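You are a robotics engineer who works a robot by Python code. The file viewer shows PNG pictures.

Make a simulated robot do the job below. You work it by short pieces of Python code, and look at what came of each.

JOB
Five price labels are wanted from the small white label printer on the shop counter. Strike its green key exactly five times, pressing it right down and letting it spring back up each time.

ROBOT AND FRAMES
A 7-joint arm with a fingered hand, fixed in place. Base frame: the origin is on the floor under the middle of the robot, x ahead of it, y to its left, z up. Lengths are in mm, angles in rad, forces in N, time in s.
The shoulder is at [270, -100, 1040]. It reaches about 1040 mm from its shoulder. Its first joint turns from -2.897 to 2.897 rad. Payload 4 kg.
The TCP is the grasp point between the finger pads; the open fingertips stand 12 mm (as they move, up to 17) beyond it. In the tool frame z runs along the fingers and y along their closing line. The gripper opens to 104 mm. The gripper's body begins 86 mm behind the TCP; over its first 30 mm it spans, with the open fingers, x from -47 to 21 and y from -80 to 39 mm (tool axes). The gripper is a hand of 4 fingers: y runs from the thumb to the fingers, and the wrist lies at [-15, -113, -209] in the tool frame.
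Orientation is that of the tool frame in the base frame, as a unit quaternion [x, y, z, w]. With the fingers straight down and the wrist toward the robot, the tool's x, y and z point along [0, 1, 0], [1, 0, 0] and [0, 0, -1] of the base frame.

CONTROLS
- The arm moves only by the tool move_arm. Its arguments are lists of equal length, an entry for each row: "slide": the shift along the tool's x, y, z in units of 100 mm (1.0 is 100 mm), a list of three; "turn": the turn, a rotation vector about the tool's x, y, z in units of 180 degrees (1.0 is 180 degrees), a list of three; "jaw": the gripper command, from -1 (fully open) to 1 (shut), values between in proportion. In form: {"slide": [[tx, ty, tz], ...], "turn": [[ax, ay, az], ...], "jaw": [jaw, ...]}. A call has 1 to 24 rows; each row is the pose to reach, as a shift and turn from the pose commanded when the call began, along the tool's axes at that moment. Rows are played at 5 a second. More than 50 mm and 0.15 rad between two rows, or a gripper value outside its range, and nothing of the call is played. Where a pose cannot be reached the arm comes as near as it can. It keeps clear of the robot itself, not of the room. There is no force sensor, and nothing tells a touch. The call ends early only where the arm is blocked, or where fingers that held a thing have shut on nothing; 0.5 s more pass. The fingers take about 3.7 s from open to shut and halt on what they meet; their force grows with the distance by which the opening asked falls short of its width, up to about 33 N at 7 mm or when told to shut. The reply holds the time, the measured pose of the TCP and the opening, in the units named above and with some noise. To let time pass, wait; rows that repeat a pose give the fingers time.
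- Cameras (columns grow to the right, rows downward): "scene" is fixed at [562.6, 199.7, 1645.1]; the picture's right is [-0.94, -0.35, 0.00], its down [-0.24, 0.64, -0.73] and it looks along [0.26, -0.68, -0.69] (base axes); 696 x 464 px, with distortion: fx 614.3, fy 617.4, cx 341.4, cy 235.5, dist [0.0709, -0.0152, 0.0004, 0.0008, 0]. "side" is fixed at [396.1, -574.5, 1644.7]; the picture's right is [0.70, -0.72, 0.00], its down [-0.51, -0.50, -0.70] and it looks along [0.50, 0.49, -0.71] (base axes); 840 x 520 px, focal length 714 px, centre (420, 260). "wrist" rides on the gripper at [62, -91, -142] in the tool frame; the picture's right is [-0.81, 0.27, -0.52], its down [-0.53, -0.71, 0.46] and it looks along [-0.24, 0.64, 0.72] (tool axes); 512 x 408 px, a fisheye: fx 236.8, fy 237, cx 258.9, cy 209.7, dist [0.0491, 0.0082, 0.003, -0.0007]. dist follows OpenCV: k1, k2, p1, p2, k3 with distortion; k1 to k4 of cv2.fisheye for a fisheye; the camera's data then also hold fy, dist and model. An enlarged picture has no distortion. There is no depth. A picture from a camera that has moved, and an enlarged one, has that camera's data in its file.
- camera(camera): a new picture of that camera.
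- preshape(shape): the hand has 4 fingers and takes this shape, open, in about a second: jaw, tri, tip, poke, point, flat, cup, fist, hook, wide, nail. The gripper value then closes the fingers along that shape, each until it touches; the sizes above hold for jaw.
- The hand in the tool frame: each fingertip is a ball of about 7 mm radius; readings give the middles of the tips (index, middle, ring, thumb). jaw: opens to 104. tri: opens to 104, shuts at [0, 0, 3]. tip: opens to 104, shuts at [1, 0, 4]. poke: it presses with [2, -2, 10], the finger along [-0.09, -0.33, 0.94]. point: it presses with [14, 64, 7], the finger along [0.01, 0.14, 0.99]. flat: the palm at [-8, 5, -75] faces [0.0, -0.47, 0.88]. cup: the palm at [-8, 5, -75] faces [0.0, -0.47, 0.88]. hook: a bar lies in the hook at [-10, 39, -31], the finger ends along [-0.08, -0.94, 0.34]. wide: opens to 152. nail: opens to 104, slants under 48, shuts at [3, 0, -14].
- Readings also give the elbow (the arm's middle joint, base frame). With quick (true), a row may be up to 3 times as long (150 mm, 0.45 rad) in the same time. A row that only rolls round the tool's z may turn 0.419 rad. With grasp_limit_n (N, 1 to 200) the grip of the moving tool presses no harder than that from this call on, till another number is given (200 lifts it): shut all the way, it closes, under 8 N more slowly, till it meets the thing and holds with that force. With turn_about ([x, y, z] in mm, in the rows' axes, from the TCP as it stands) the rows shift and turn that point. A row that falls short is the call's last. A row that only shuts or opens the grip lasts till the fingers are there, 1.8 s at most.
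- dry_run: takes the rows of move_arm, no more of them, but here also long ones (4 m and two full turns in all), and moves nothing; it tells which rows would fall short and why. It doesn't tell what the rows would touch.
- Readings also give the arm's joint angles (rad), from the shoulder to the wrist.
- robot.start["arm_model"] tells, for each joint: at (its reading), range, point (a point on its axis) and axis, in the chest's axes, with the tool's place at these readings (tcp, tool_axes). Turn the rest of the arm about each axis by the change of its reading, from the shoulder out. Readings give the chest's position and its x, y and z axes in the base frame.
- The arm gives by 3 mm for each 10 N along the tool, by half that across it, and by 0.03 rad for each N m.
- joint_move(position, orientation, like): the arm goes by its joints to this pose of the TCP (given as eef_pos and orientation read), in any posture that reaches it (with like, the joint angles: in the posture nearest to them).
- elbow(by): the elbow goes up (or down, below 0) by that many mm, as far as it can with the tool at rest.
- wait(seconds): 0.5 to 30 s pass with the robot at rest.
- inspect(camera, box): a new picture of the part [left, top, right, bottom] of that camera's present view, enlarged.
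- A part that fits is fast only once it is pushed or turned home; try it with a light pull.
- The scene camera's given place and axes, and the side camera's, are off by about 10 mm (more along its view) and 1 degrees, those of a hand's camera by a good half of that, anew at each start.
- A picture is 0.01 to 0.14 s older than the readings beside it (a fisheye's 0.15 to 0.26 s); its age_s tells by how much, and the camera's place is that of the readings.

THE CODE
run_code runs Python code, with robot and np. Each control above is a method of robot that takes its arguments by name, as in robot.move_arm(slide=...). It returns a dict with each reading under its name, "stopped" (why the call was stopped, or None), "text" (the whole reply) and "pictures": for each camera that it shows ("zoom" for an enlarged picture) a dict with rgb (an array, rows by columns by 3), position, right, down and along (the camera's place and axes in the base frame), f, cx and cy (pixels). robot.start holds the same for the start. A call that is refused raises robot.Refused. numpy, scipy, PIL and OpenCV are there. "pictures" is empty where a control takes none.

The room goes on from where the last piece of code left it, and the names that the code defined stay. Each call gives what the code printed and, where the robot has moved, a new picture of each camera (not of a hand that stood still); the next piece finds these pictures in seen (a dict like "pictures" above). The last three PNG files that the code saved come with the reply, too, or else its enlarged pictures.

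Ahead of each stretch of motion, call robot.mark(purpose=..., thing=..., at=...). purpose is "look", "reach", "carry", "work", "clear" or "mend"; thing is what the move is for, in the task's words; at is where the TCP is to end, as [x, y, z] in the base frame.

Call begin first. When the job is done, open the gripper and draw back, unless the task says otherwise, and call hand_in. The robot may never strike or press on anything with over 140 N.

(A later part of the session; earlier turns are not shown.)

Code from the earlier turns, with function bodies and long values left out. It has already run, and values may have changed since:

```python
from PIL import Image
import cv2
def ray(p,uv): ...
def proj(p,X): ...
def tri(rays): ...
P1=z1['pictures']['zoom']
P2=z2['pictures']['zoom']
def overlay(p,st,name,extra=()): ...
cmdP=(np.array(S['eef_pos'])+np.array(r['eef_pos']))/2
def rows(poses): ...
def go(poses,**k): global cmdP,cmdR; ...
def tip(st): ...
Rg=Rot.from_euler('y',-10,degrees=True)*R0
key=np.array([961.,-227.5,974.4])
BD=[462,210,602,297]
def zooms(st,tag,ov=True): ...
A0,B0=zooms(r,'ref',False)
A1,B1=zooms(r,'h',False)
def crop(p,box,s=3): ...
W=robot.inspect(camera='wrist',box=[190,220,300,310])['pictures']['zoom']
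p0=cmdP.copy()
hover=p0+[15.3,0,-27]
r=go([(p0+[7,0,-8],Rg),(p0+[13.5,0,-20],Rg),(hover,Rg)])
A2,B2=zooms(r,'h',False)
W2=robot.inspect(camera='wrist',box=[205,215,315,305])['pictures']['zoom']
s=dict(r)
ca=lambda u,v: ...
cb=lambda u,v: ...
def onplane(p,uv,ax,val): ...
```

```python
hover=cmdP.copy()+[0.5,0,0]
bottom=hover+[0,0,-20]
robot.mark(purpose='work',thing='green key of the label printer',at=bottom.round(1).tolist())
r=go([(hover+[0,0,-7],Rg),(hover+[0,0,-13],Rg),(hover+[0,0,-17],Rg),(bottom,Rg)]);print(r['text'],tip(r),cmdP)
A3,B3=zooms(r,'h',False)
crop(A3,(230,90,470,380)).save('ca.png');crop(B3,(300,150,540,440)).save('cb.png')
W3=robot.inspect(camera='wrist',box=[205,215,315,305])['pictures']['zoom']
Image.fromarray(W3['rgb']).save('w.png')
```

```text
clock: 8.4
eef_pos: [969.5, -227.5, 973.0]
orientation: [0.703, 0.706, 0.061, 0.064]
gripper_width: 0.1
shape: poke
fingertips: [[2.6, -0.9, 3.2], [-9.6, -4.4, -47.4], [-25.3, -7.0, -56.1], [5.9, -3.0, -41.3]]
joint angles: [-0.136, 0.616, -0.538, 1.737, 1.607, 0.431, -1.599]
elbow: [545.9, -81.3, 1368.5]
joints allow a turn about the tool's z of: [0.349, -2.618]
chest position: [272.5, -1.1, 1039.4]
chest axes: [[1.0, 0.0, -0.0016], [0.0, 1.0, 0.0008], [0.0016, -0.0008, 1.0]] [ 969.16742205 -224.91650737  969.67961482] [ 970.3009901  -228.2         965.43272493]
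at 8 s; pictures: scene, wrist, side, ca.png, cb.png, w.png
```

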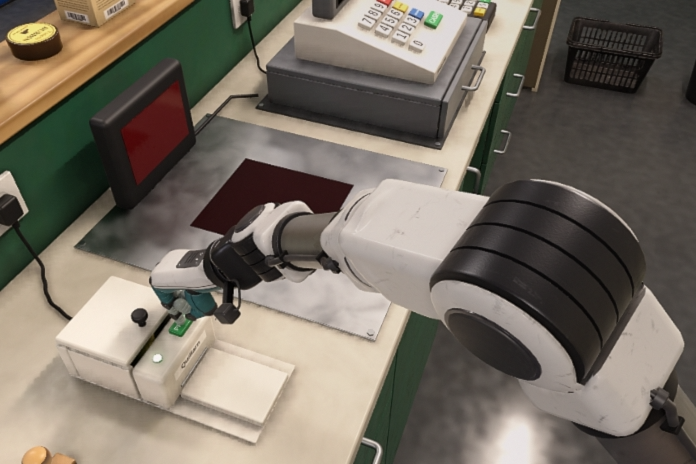

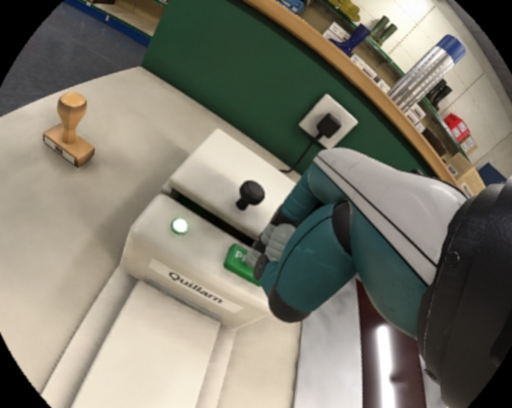

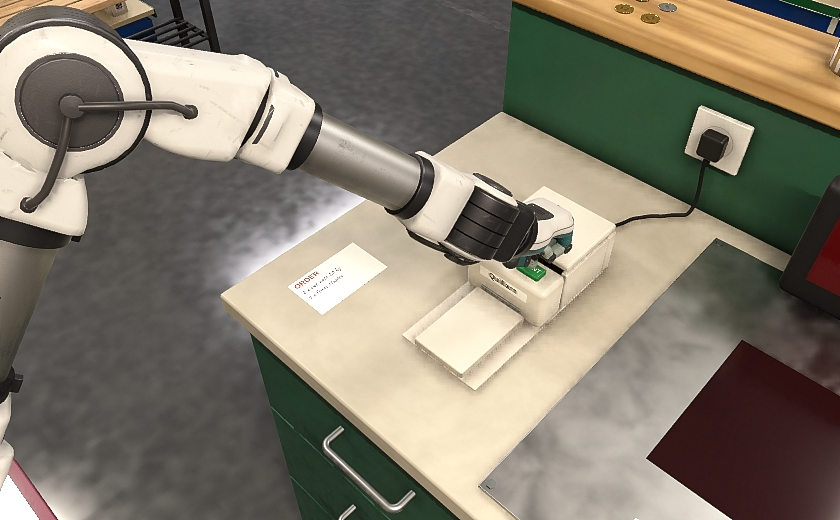

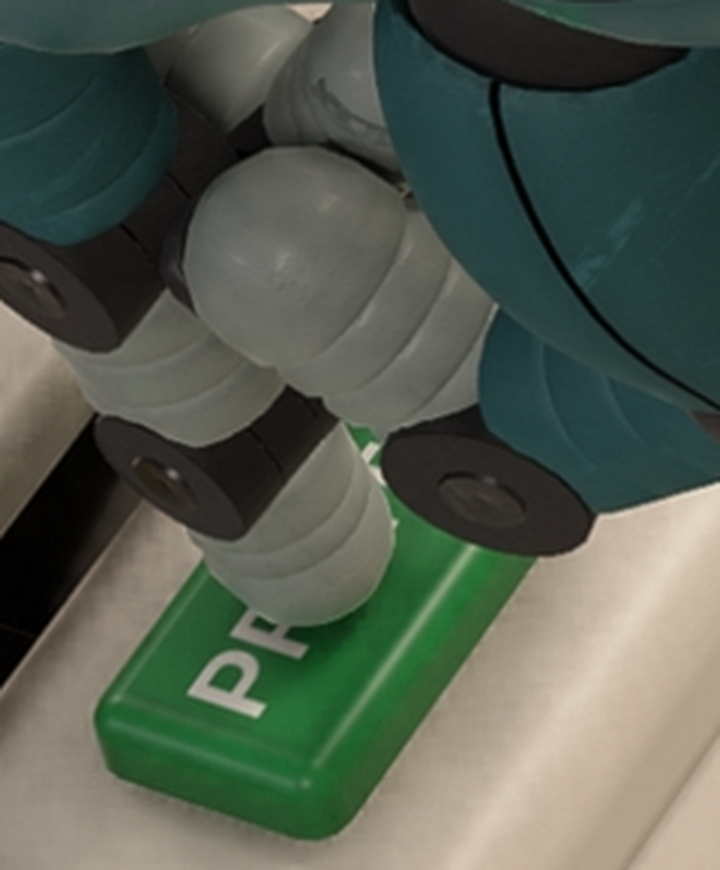

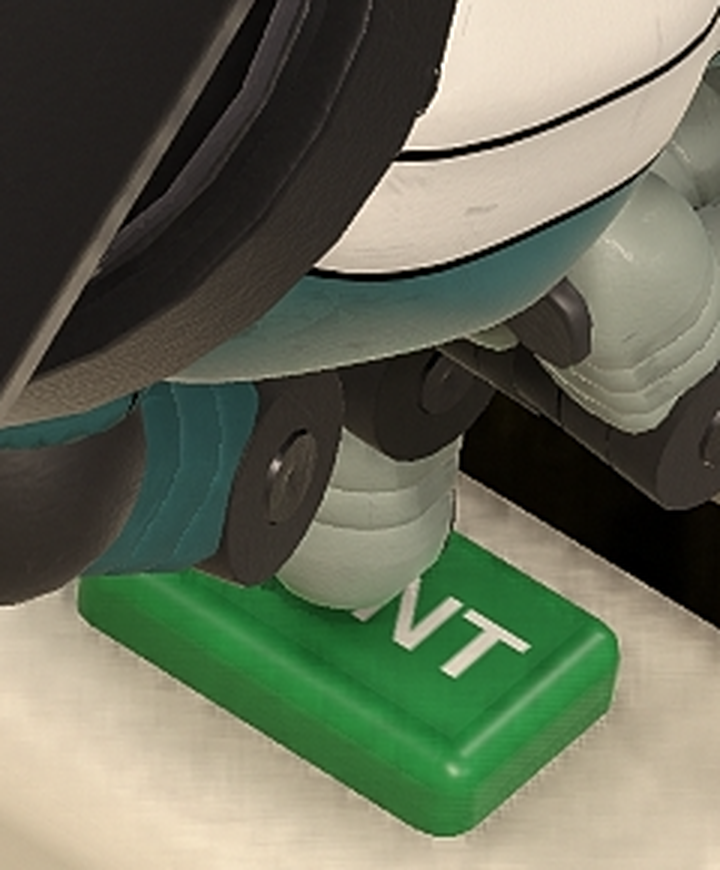

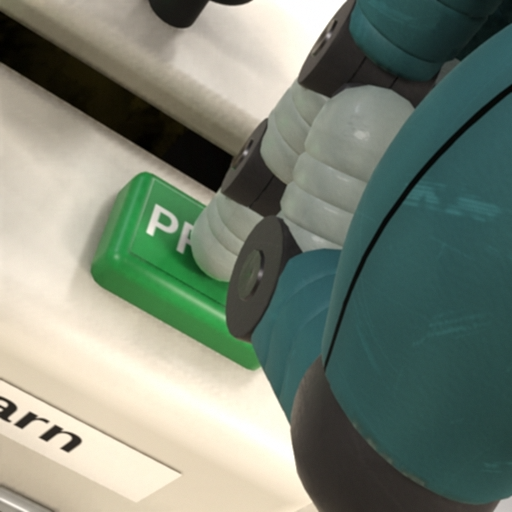

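```python
def travel(Bp):
    g=lambda p:cv2.resize(p['rgb'][:,:,0],None,fx=4,fy=4,interpolation=cv2.INTER_CUBIC).astype(np.float32)
    t=g(B0)[4*335:4*365,4*445:4*484]
    m=cv2.matchTemplate(g(Bp)[4*325:4*410,4*430:4*495],t,cv2.TM_CCOEFF_NORMED)
    _,mx,_,loc=cv2.minMaxLoc(m)
    dv=loc[1]/4-10;du=loc[0]/4-15
    k=(proj(B0,[960,-238,974])-proj(B0,[960,-238,975]))[1]
    return round(dv/k,2),du,round(mx,2)
print(travel(B2),travel(B3))
A3,B3=zooms(r,'h',False);print(travel(B3))
r=go([(bottom+[0,0,-2],Rg)]);print(r['text'],cmdP)
A4,B4=zooms(r,'h',False);print(travel(B4))
Z=robot.inspect(camera='scene',box=[130,290,310,450])['pictures']['zoom'];Image.fromarray(Z['rgb']).save('w.png')
```

```text
(np.float64(0.0), 0.0, 1.0) (np.float64(5.03), -2.5, 0.99)
(np.float64(5.03), -2.5, 0.99)
clock: 9.0
eef_pos: [969.6, -227.4, 973.1]
orientation: [0.704, 0.704, 0.063, 0.064]
gripper_width: 0.1
shape: poke
fingertips: [[1.9, -0.3, 2.8], [-9.6, -4.4, -47.4], [-25.3, -7.0, -56.1], [5.9, -3.0, -41.3]]
joint angles: [-0.134, 0.616, -0.536, 1.737, 1.618, 0.431, -1.607]
elbow: [542.2, -83.0, 1368.5]
joints allow a turn about the tool's z of: [0.349, -2.618]
chest position: [272.3, -1.1, 1039.5]
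chest axes: [[1.0, 0.0, -0.0015], [0.0, 1.0, 0.0007], [0.0015, -0.0007, 1.0]] [ 970.3009901  -228.2         963.43272493]
(np.float64(5.03), -2.5, 0.99)
at 9 s; pictures: scene, wrist, side, ha.png, hb.png, w.png
```

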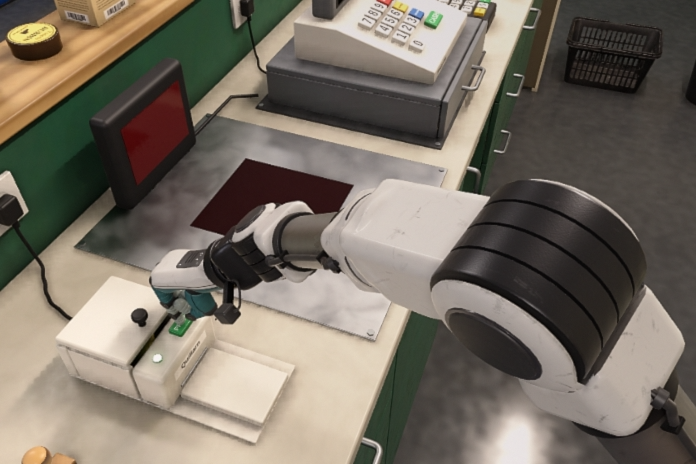

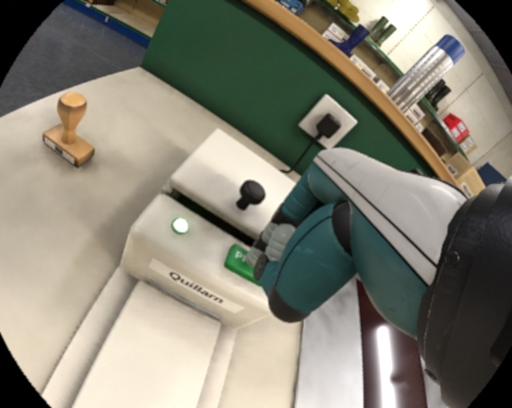

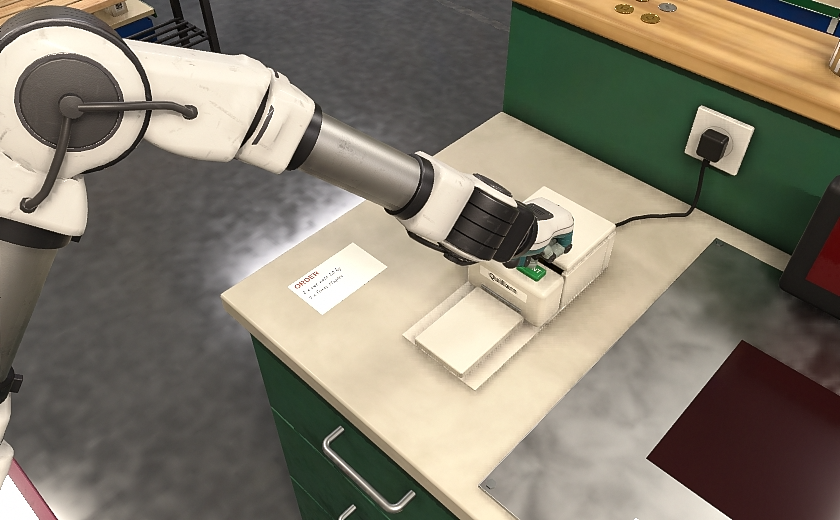

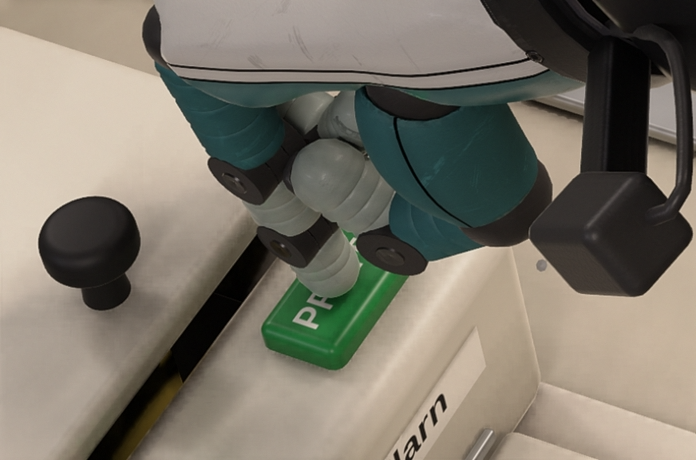

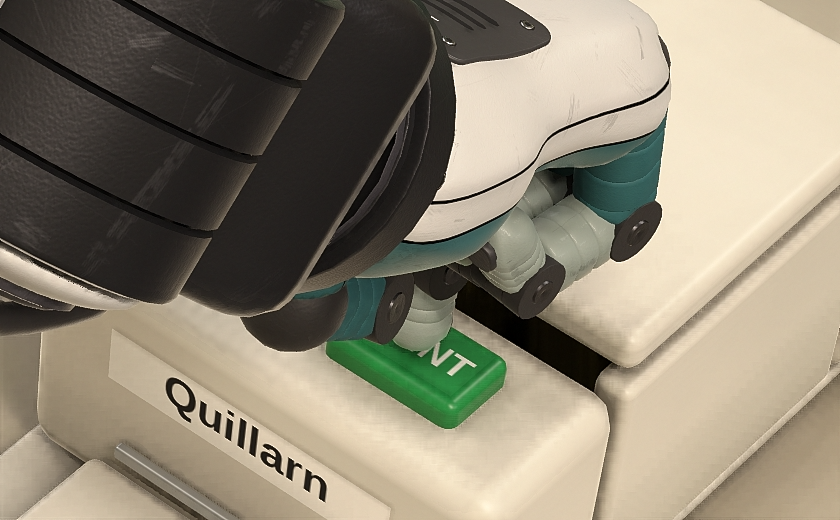

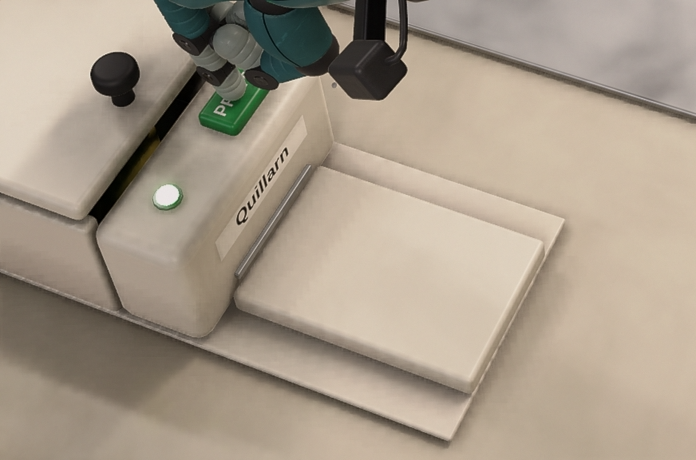

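```python
up=hover+[0,0,-2]
robot.mark(purpose='work',thing='green key of the label printer',at=up.round(1).tolist())
r=go([(hover+[0,0,-13],Rg),(up,Rg)]);print(r['text'],cmdP)
A5,B5=zooms(r,'h',False);print(travel(B5))
Z=robot.inspect(camera='scene',box=[130,290,310,450])['pictures']['zoom'];Image.fromarray(Z['rgb']).save('w.png')
```

```text
clock: 9.9
eef_pos: [968.4, -225.9, 984.5]
orientation: [0.704, 0.705, 0.06, 0.063]
gripper_width: 0.1
shape: poke
fingertips: [[1.6, 2.2, 3.1], [-9.6, -4.4, -47.4], [-25.3, -7.0, -56.1], [5.9, -3.0, -41.3]]
joint angles: [-0.145, 0.599, -0.55, 1.728, 1.539, 0.435, -1.531]
elbow: [537.8, -78.2, 1371.3]
joints allow a turn about the tool's z of: [0.349, -2.443]
chest position: [272.8, -1.3, 1039.3]
chest axes: [[1.0, 0.0, -0.0019], [0.0, 1.0, 0.0009], [0.0019, -0.0009, 1.0]] [ 970.3009901  -228.2         983.43272493]
(np.float64(0.0), 0.0, 0.99)
at 10 s; pictures: scene, wrist, side, ha.png, hb.png, w.png
```

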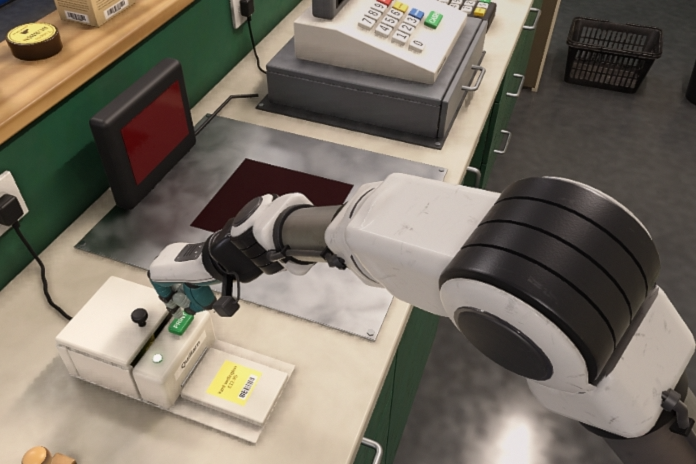

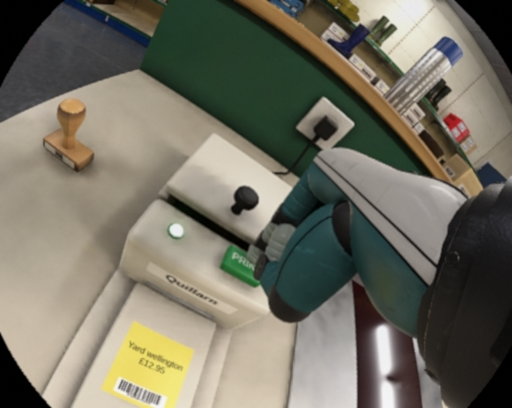

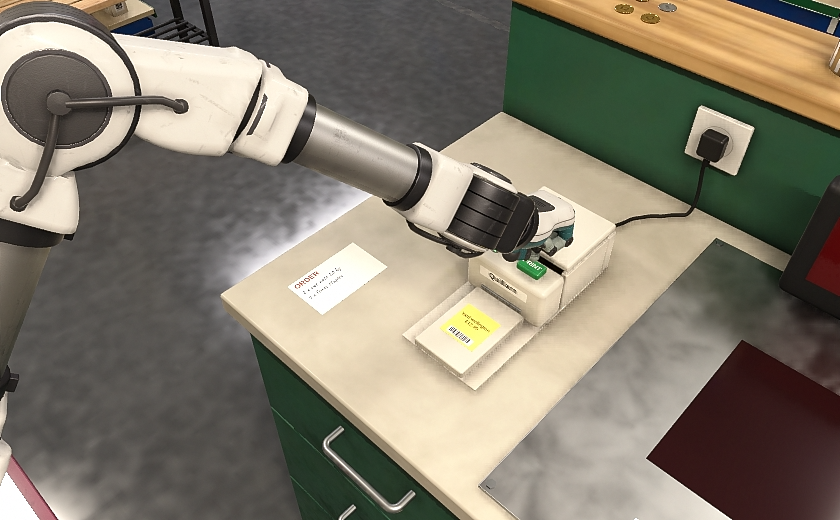

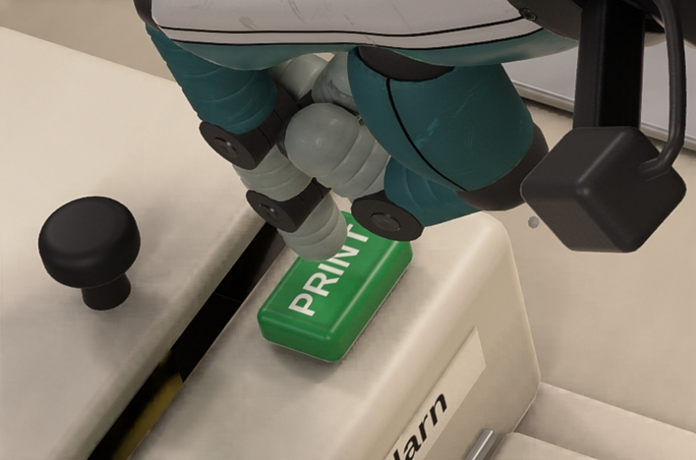

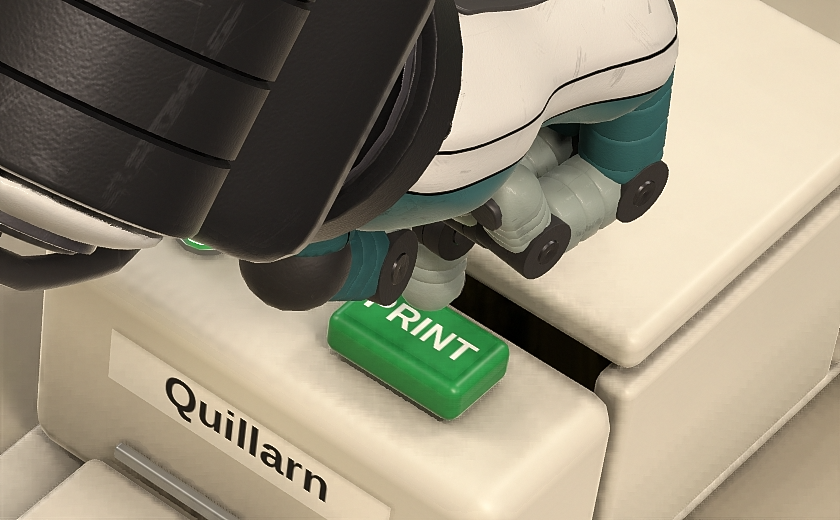

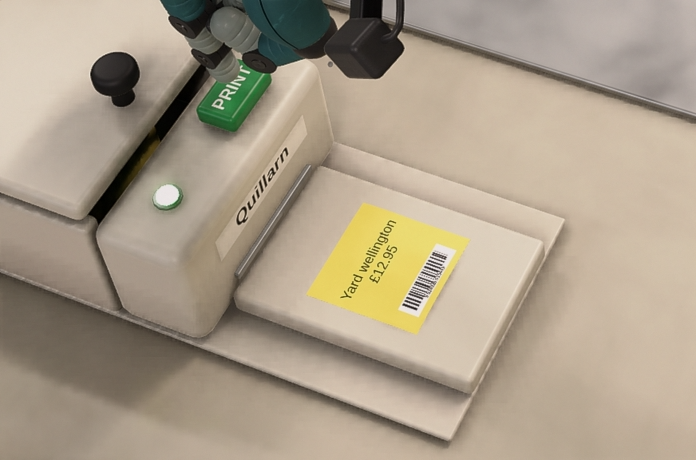

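```python
count=1
def stroke():
    global count,r
    robot.mark(purpose='work',thing='green key of the label printer',at=bottom.round(1).tolist())
    r=go([(hover+[0,0,-10],Rg),(hover+[0,0,-16],Rg),(bottom,Rg)])
    dn=travel(robot.inspect(camera='side',box=BD)['pictures']['zoom']);print('down',r['eef_pos'],r['fingertips'][0],r['stopped'],dn)
    assert r['stopped'] is None and dn[0]>4.8 and dn[2]>0.8
    robot.mark(purpose='work',thing='green key of the label printer',at=up.round(1).tolist())
    r=go([(hover+[0,0,-12],Rg),(up,Rg)]);count+=1
    u=travel(robot.inspect(camera='side',box=BD)['pictures']['zoom']);print('up',count,r['eef_pos'],r['fingertips'][0],r['stopped'],u)
    Image.fromarray(robot.inspect(camera='scene',box=[130,290,310,450])['pictures']['zoom']['rgb']).save(f's{count}.png')
    assert r['stopped'] is None and abs(u[0])<0.3
stroke();stroke()
```

```text
down [969.2, -226.4, 971.6] [3.3, -0.3, 2.1] None (np.float64(5.03), -2.5, 0.99)
up 2 [969.6, -227.8, 986.3] [1.7, 0.0, 3.6] None (np.float64(0.0), 0.0, 1.0)
down [968.0, -227.0, 972.4] [2.3, -1.2, 3.4] None (np.float64(5.03), -2.5, 0.99)
up 3 [969.1, -226.7, 986.6] [1.9, 0.6, 3.8] None (np.float64(0.0), 0.0, 1.0)
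at 14 s; pictures: scene, wrist, side, s2.png, s3.png
```

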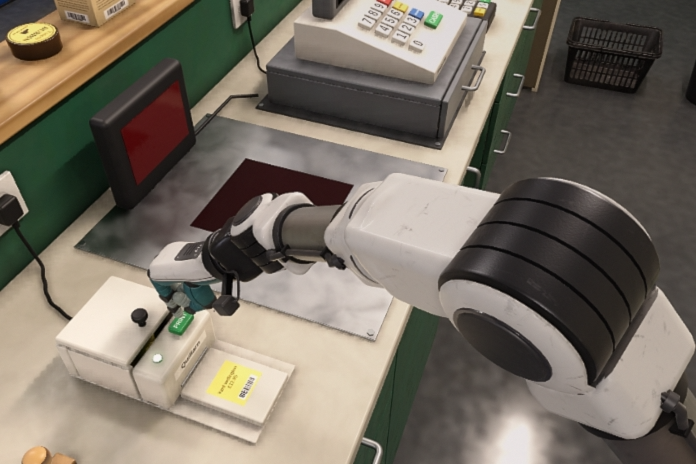

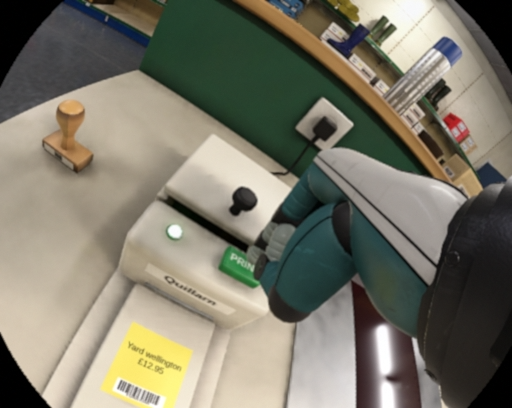

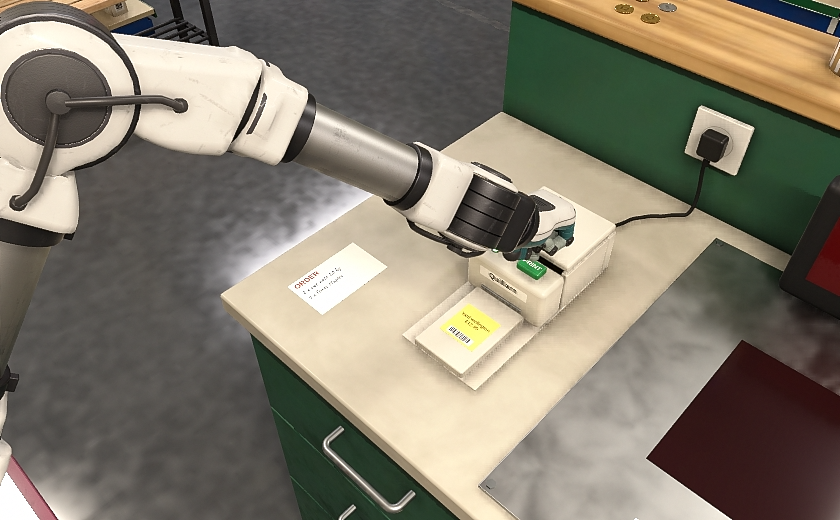

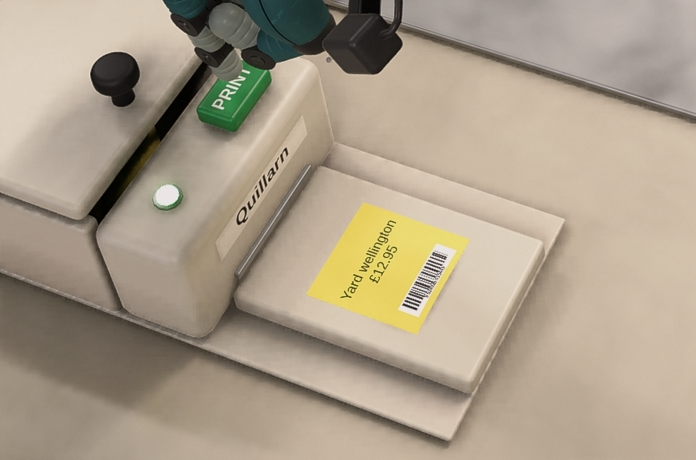

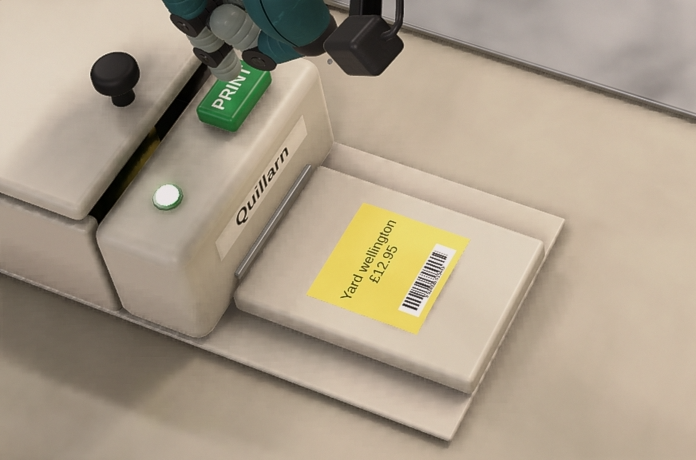

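```python
stroke()
assert count==4
robot.mark(purpose='work',thing='green key of the label printer',at=bottom.round(1).tolist())
r=go([(hover+[0,0,-10],Rg),(hover+[0,0,-16],Rg),(bottom,Rg)])
dn=travel(robot.inspect(camera='side',box=BD)['pictures']['zoom']);print('down',r['eef_pos'],r['stopped'],dn)
assert r['stopped'] is None and dn[0]>4.8
away=hover+[-170,-25,150]
robot.mark(purpose='clear',thing='green key of the label printer',at=away.round(1).tolist())
r=go([(hover+np.array(d),Rg) for d in ([0,0,-12],[0,0,2],[-4,0,26],[-18,-2,58],[-45,-6,89],[-81,-12,115],[-120,-18,134],[-153,-23,145],[-170,-25,150])]);count+=1
print(count,r['text'])
A6,B6=zooms(r,'h',False);print(travel(B6))
Image.fromarray(robot.inspect(camera='side',box=[400,285,540,375])['pictures']['zoom']['rgb']).save('s5.png')
```

```text
down [968.7, -227.1, 972.0] [2.5, 0.4, 3.1] None (np.float64(5.03), -2.5, 0.99)
up 4 [967.7, -227.6, 984.0] [2.5, 0.4, 3.1] None (np.float64(0.0), 0.0, 1.0)
down [969.3, -227.0, 972.7] None (np.float64(5.03), -2.5, 0.99)
5 clock: 18.3
eef_pos: [800.5, -253.0, 1138.4]
orientation: [0.704, 0.705, 0.06, 0.063]
gripper_width: 0.1
shape: poke
fingertips: [[2.5, 0.4, 3.1], [-9.6, -4.4, -47.4], [-25.3, -7.0, -56.1], [5.9, -3.0, -41.3]]
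joint angles: [-0.372, 0.072, -0.822, 1.993, 0.88, 0.473, -1.105]
elbow: [333.9, -106.6, 1461.4]
joints allow a turn about the tool's z of: [0.175, -3.142]
chest position: [272.5, -1.4, 1039.4]
chest axes: [[1.0, 0.0001, -0.0016], [-0.0001, 1.0, 0.001], [0.0016, -0.001, 1.0]]
(np.float64(0.0), 0.0, 1.0)
at 18 s; pictures: scene, wrist, side, ha.png, hb.png, s5.png
```

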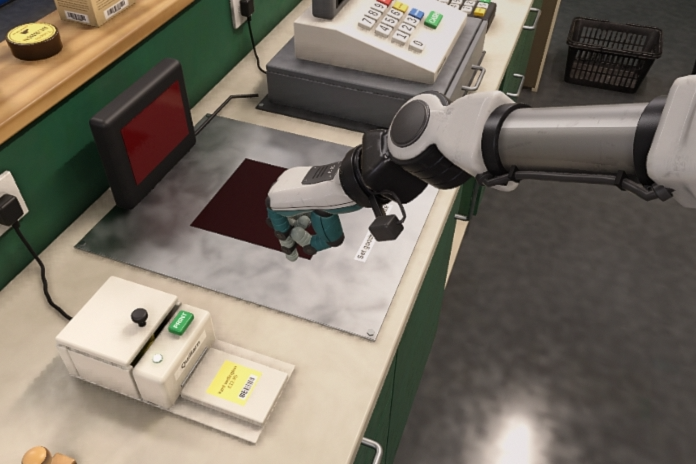

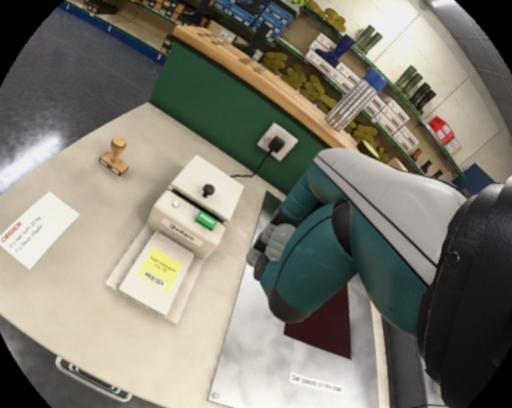

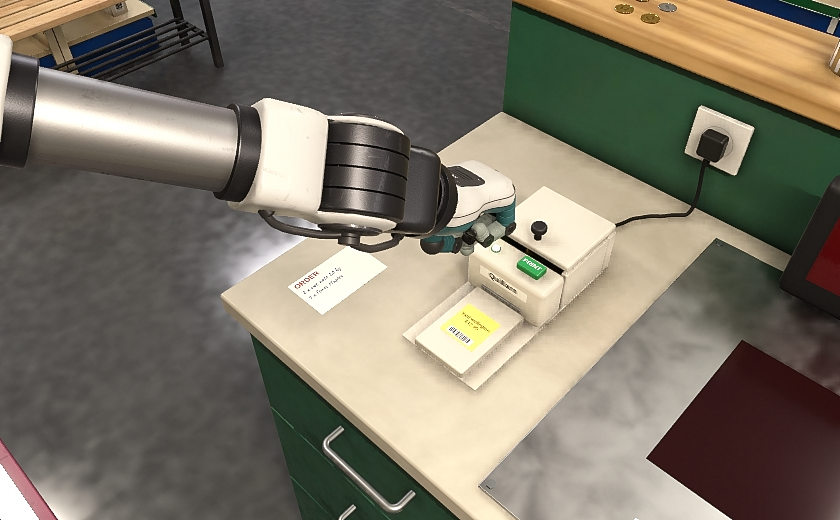

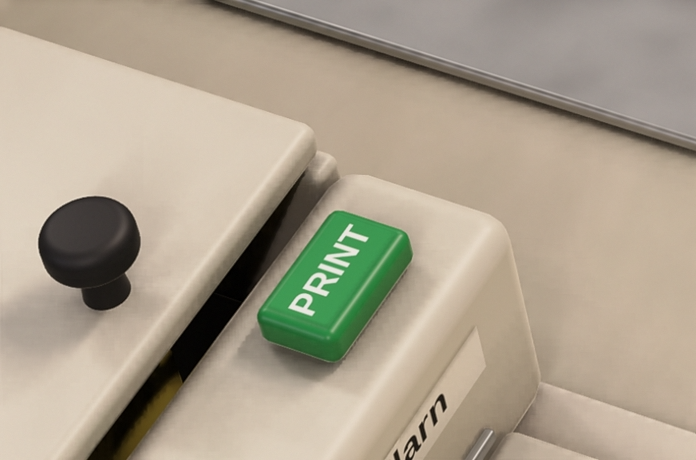

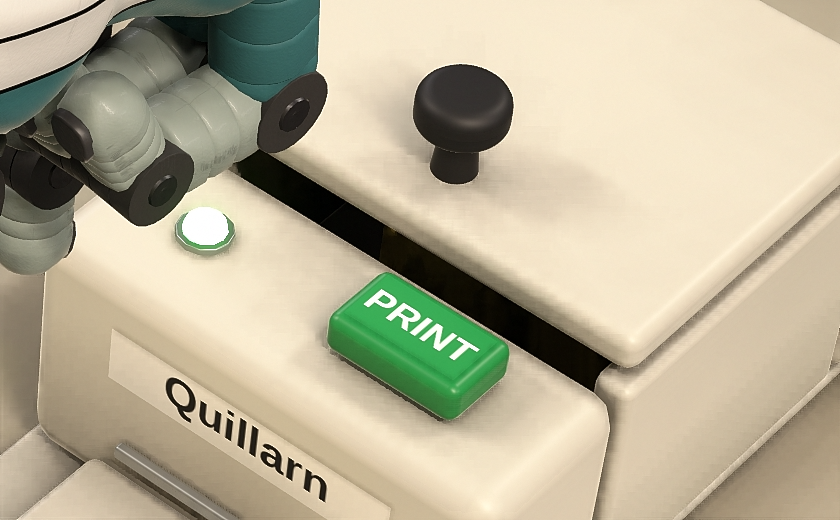

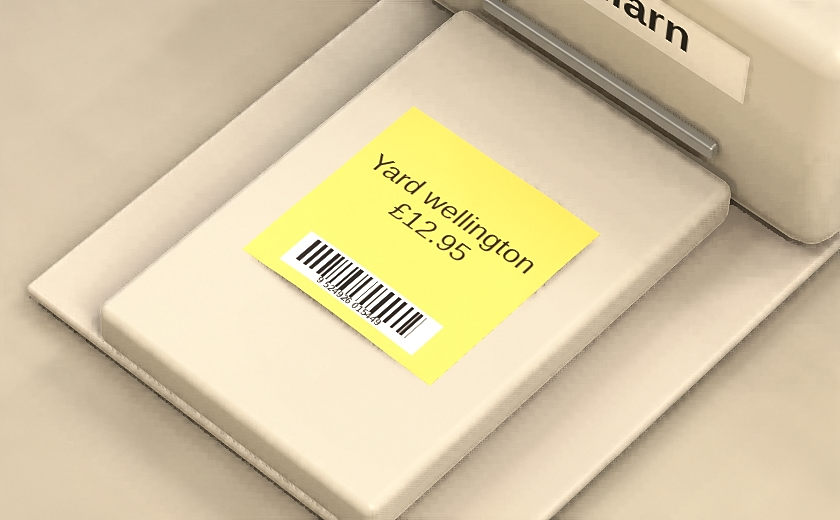

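```python
robot.mark(purpose='clear',thing='green key of the label printer',at=away.round(1).tolist())
r=robot.preshape(shape='jaw');print(r['text'])
```

```text
clock: 19.2
eef_pos: [800.8, -253.2, 1138.4]
orientation: [0.704, 0.705, 0.059, 0.062]
gripper_width: 92.7
shape: jaw
fingertips: [[5.0, 52.0, 5.2], [-11.3, 51.2, 3.6], [-27.1, 49.4, 1.5], [-0.2, -55.8, 2.1]]
joint angles: [-0.372, 0.073, -0.822, 1.991, 0.878, 0.475, -1.101]
elbow: [335.6, -105.5, 1461.6]
chest position: [272.4, -1.4, 1039.4]
chest axes: [[1.0, 0.0, -0.0016], [0.0, 1.0, 0.001], [0.0016, -0.001, 1.0]]
at 19 s; pictures: scene, wrist, side
```

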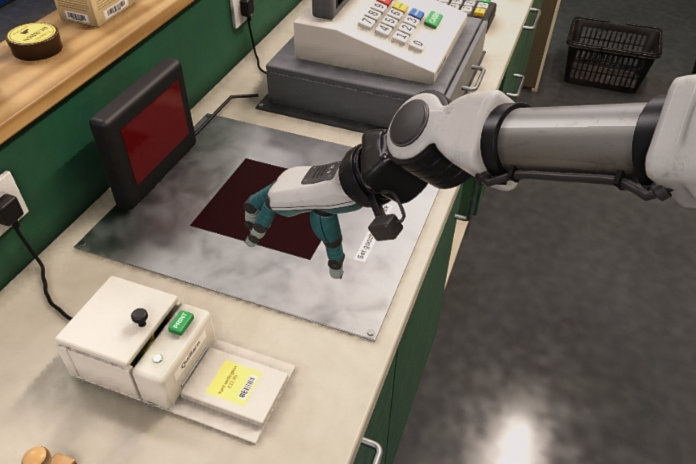

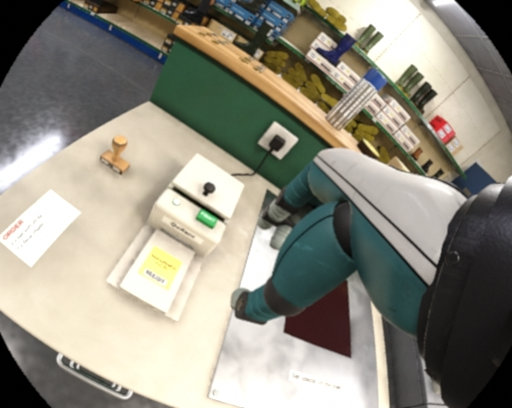

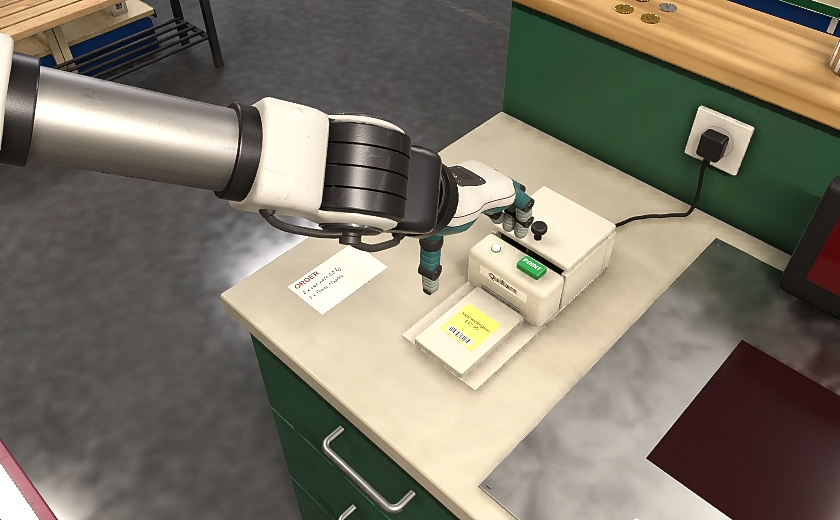

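Request:
hand_in()

```text
Handed in.
```

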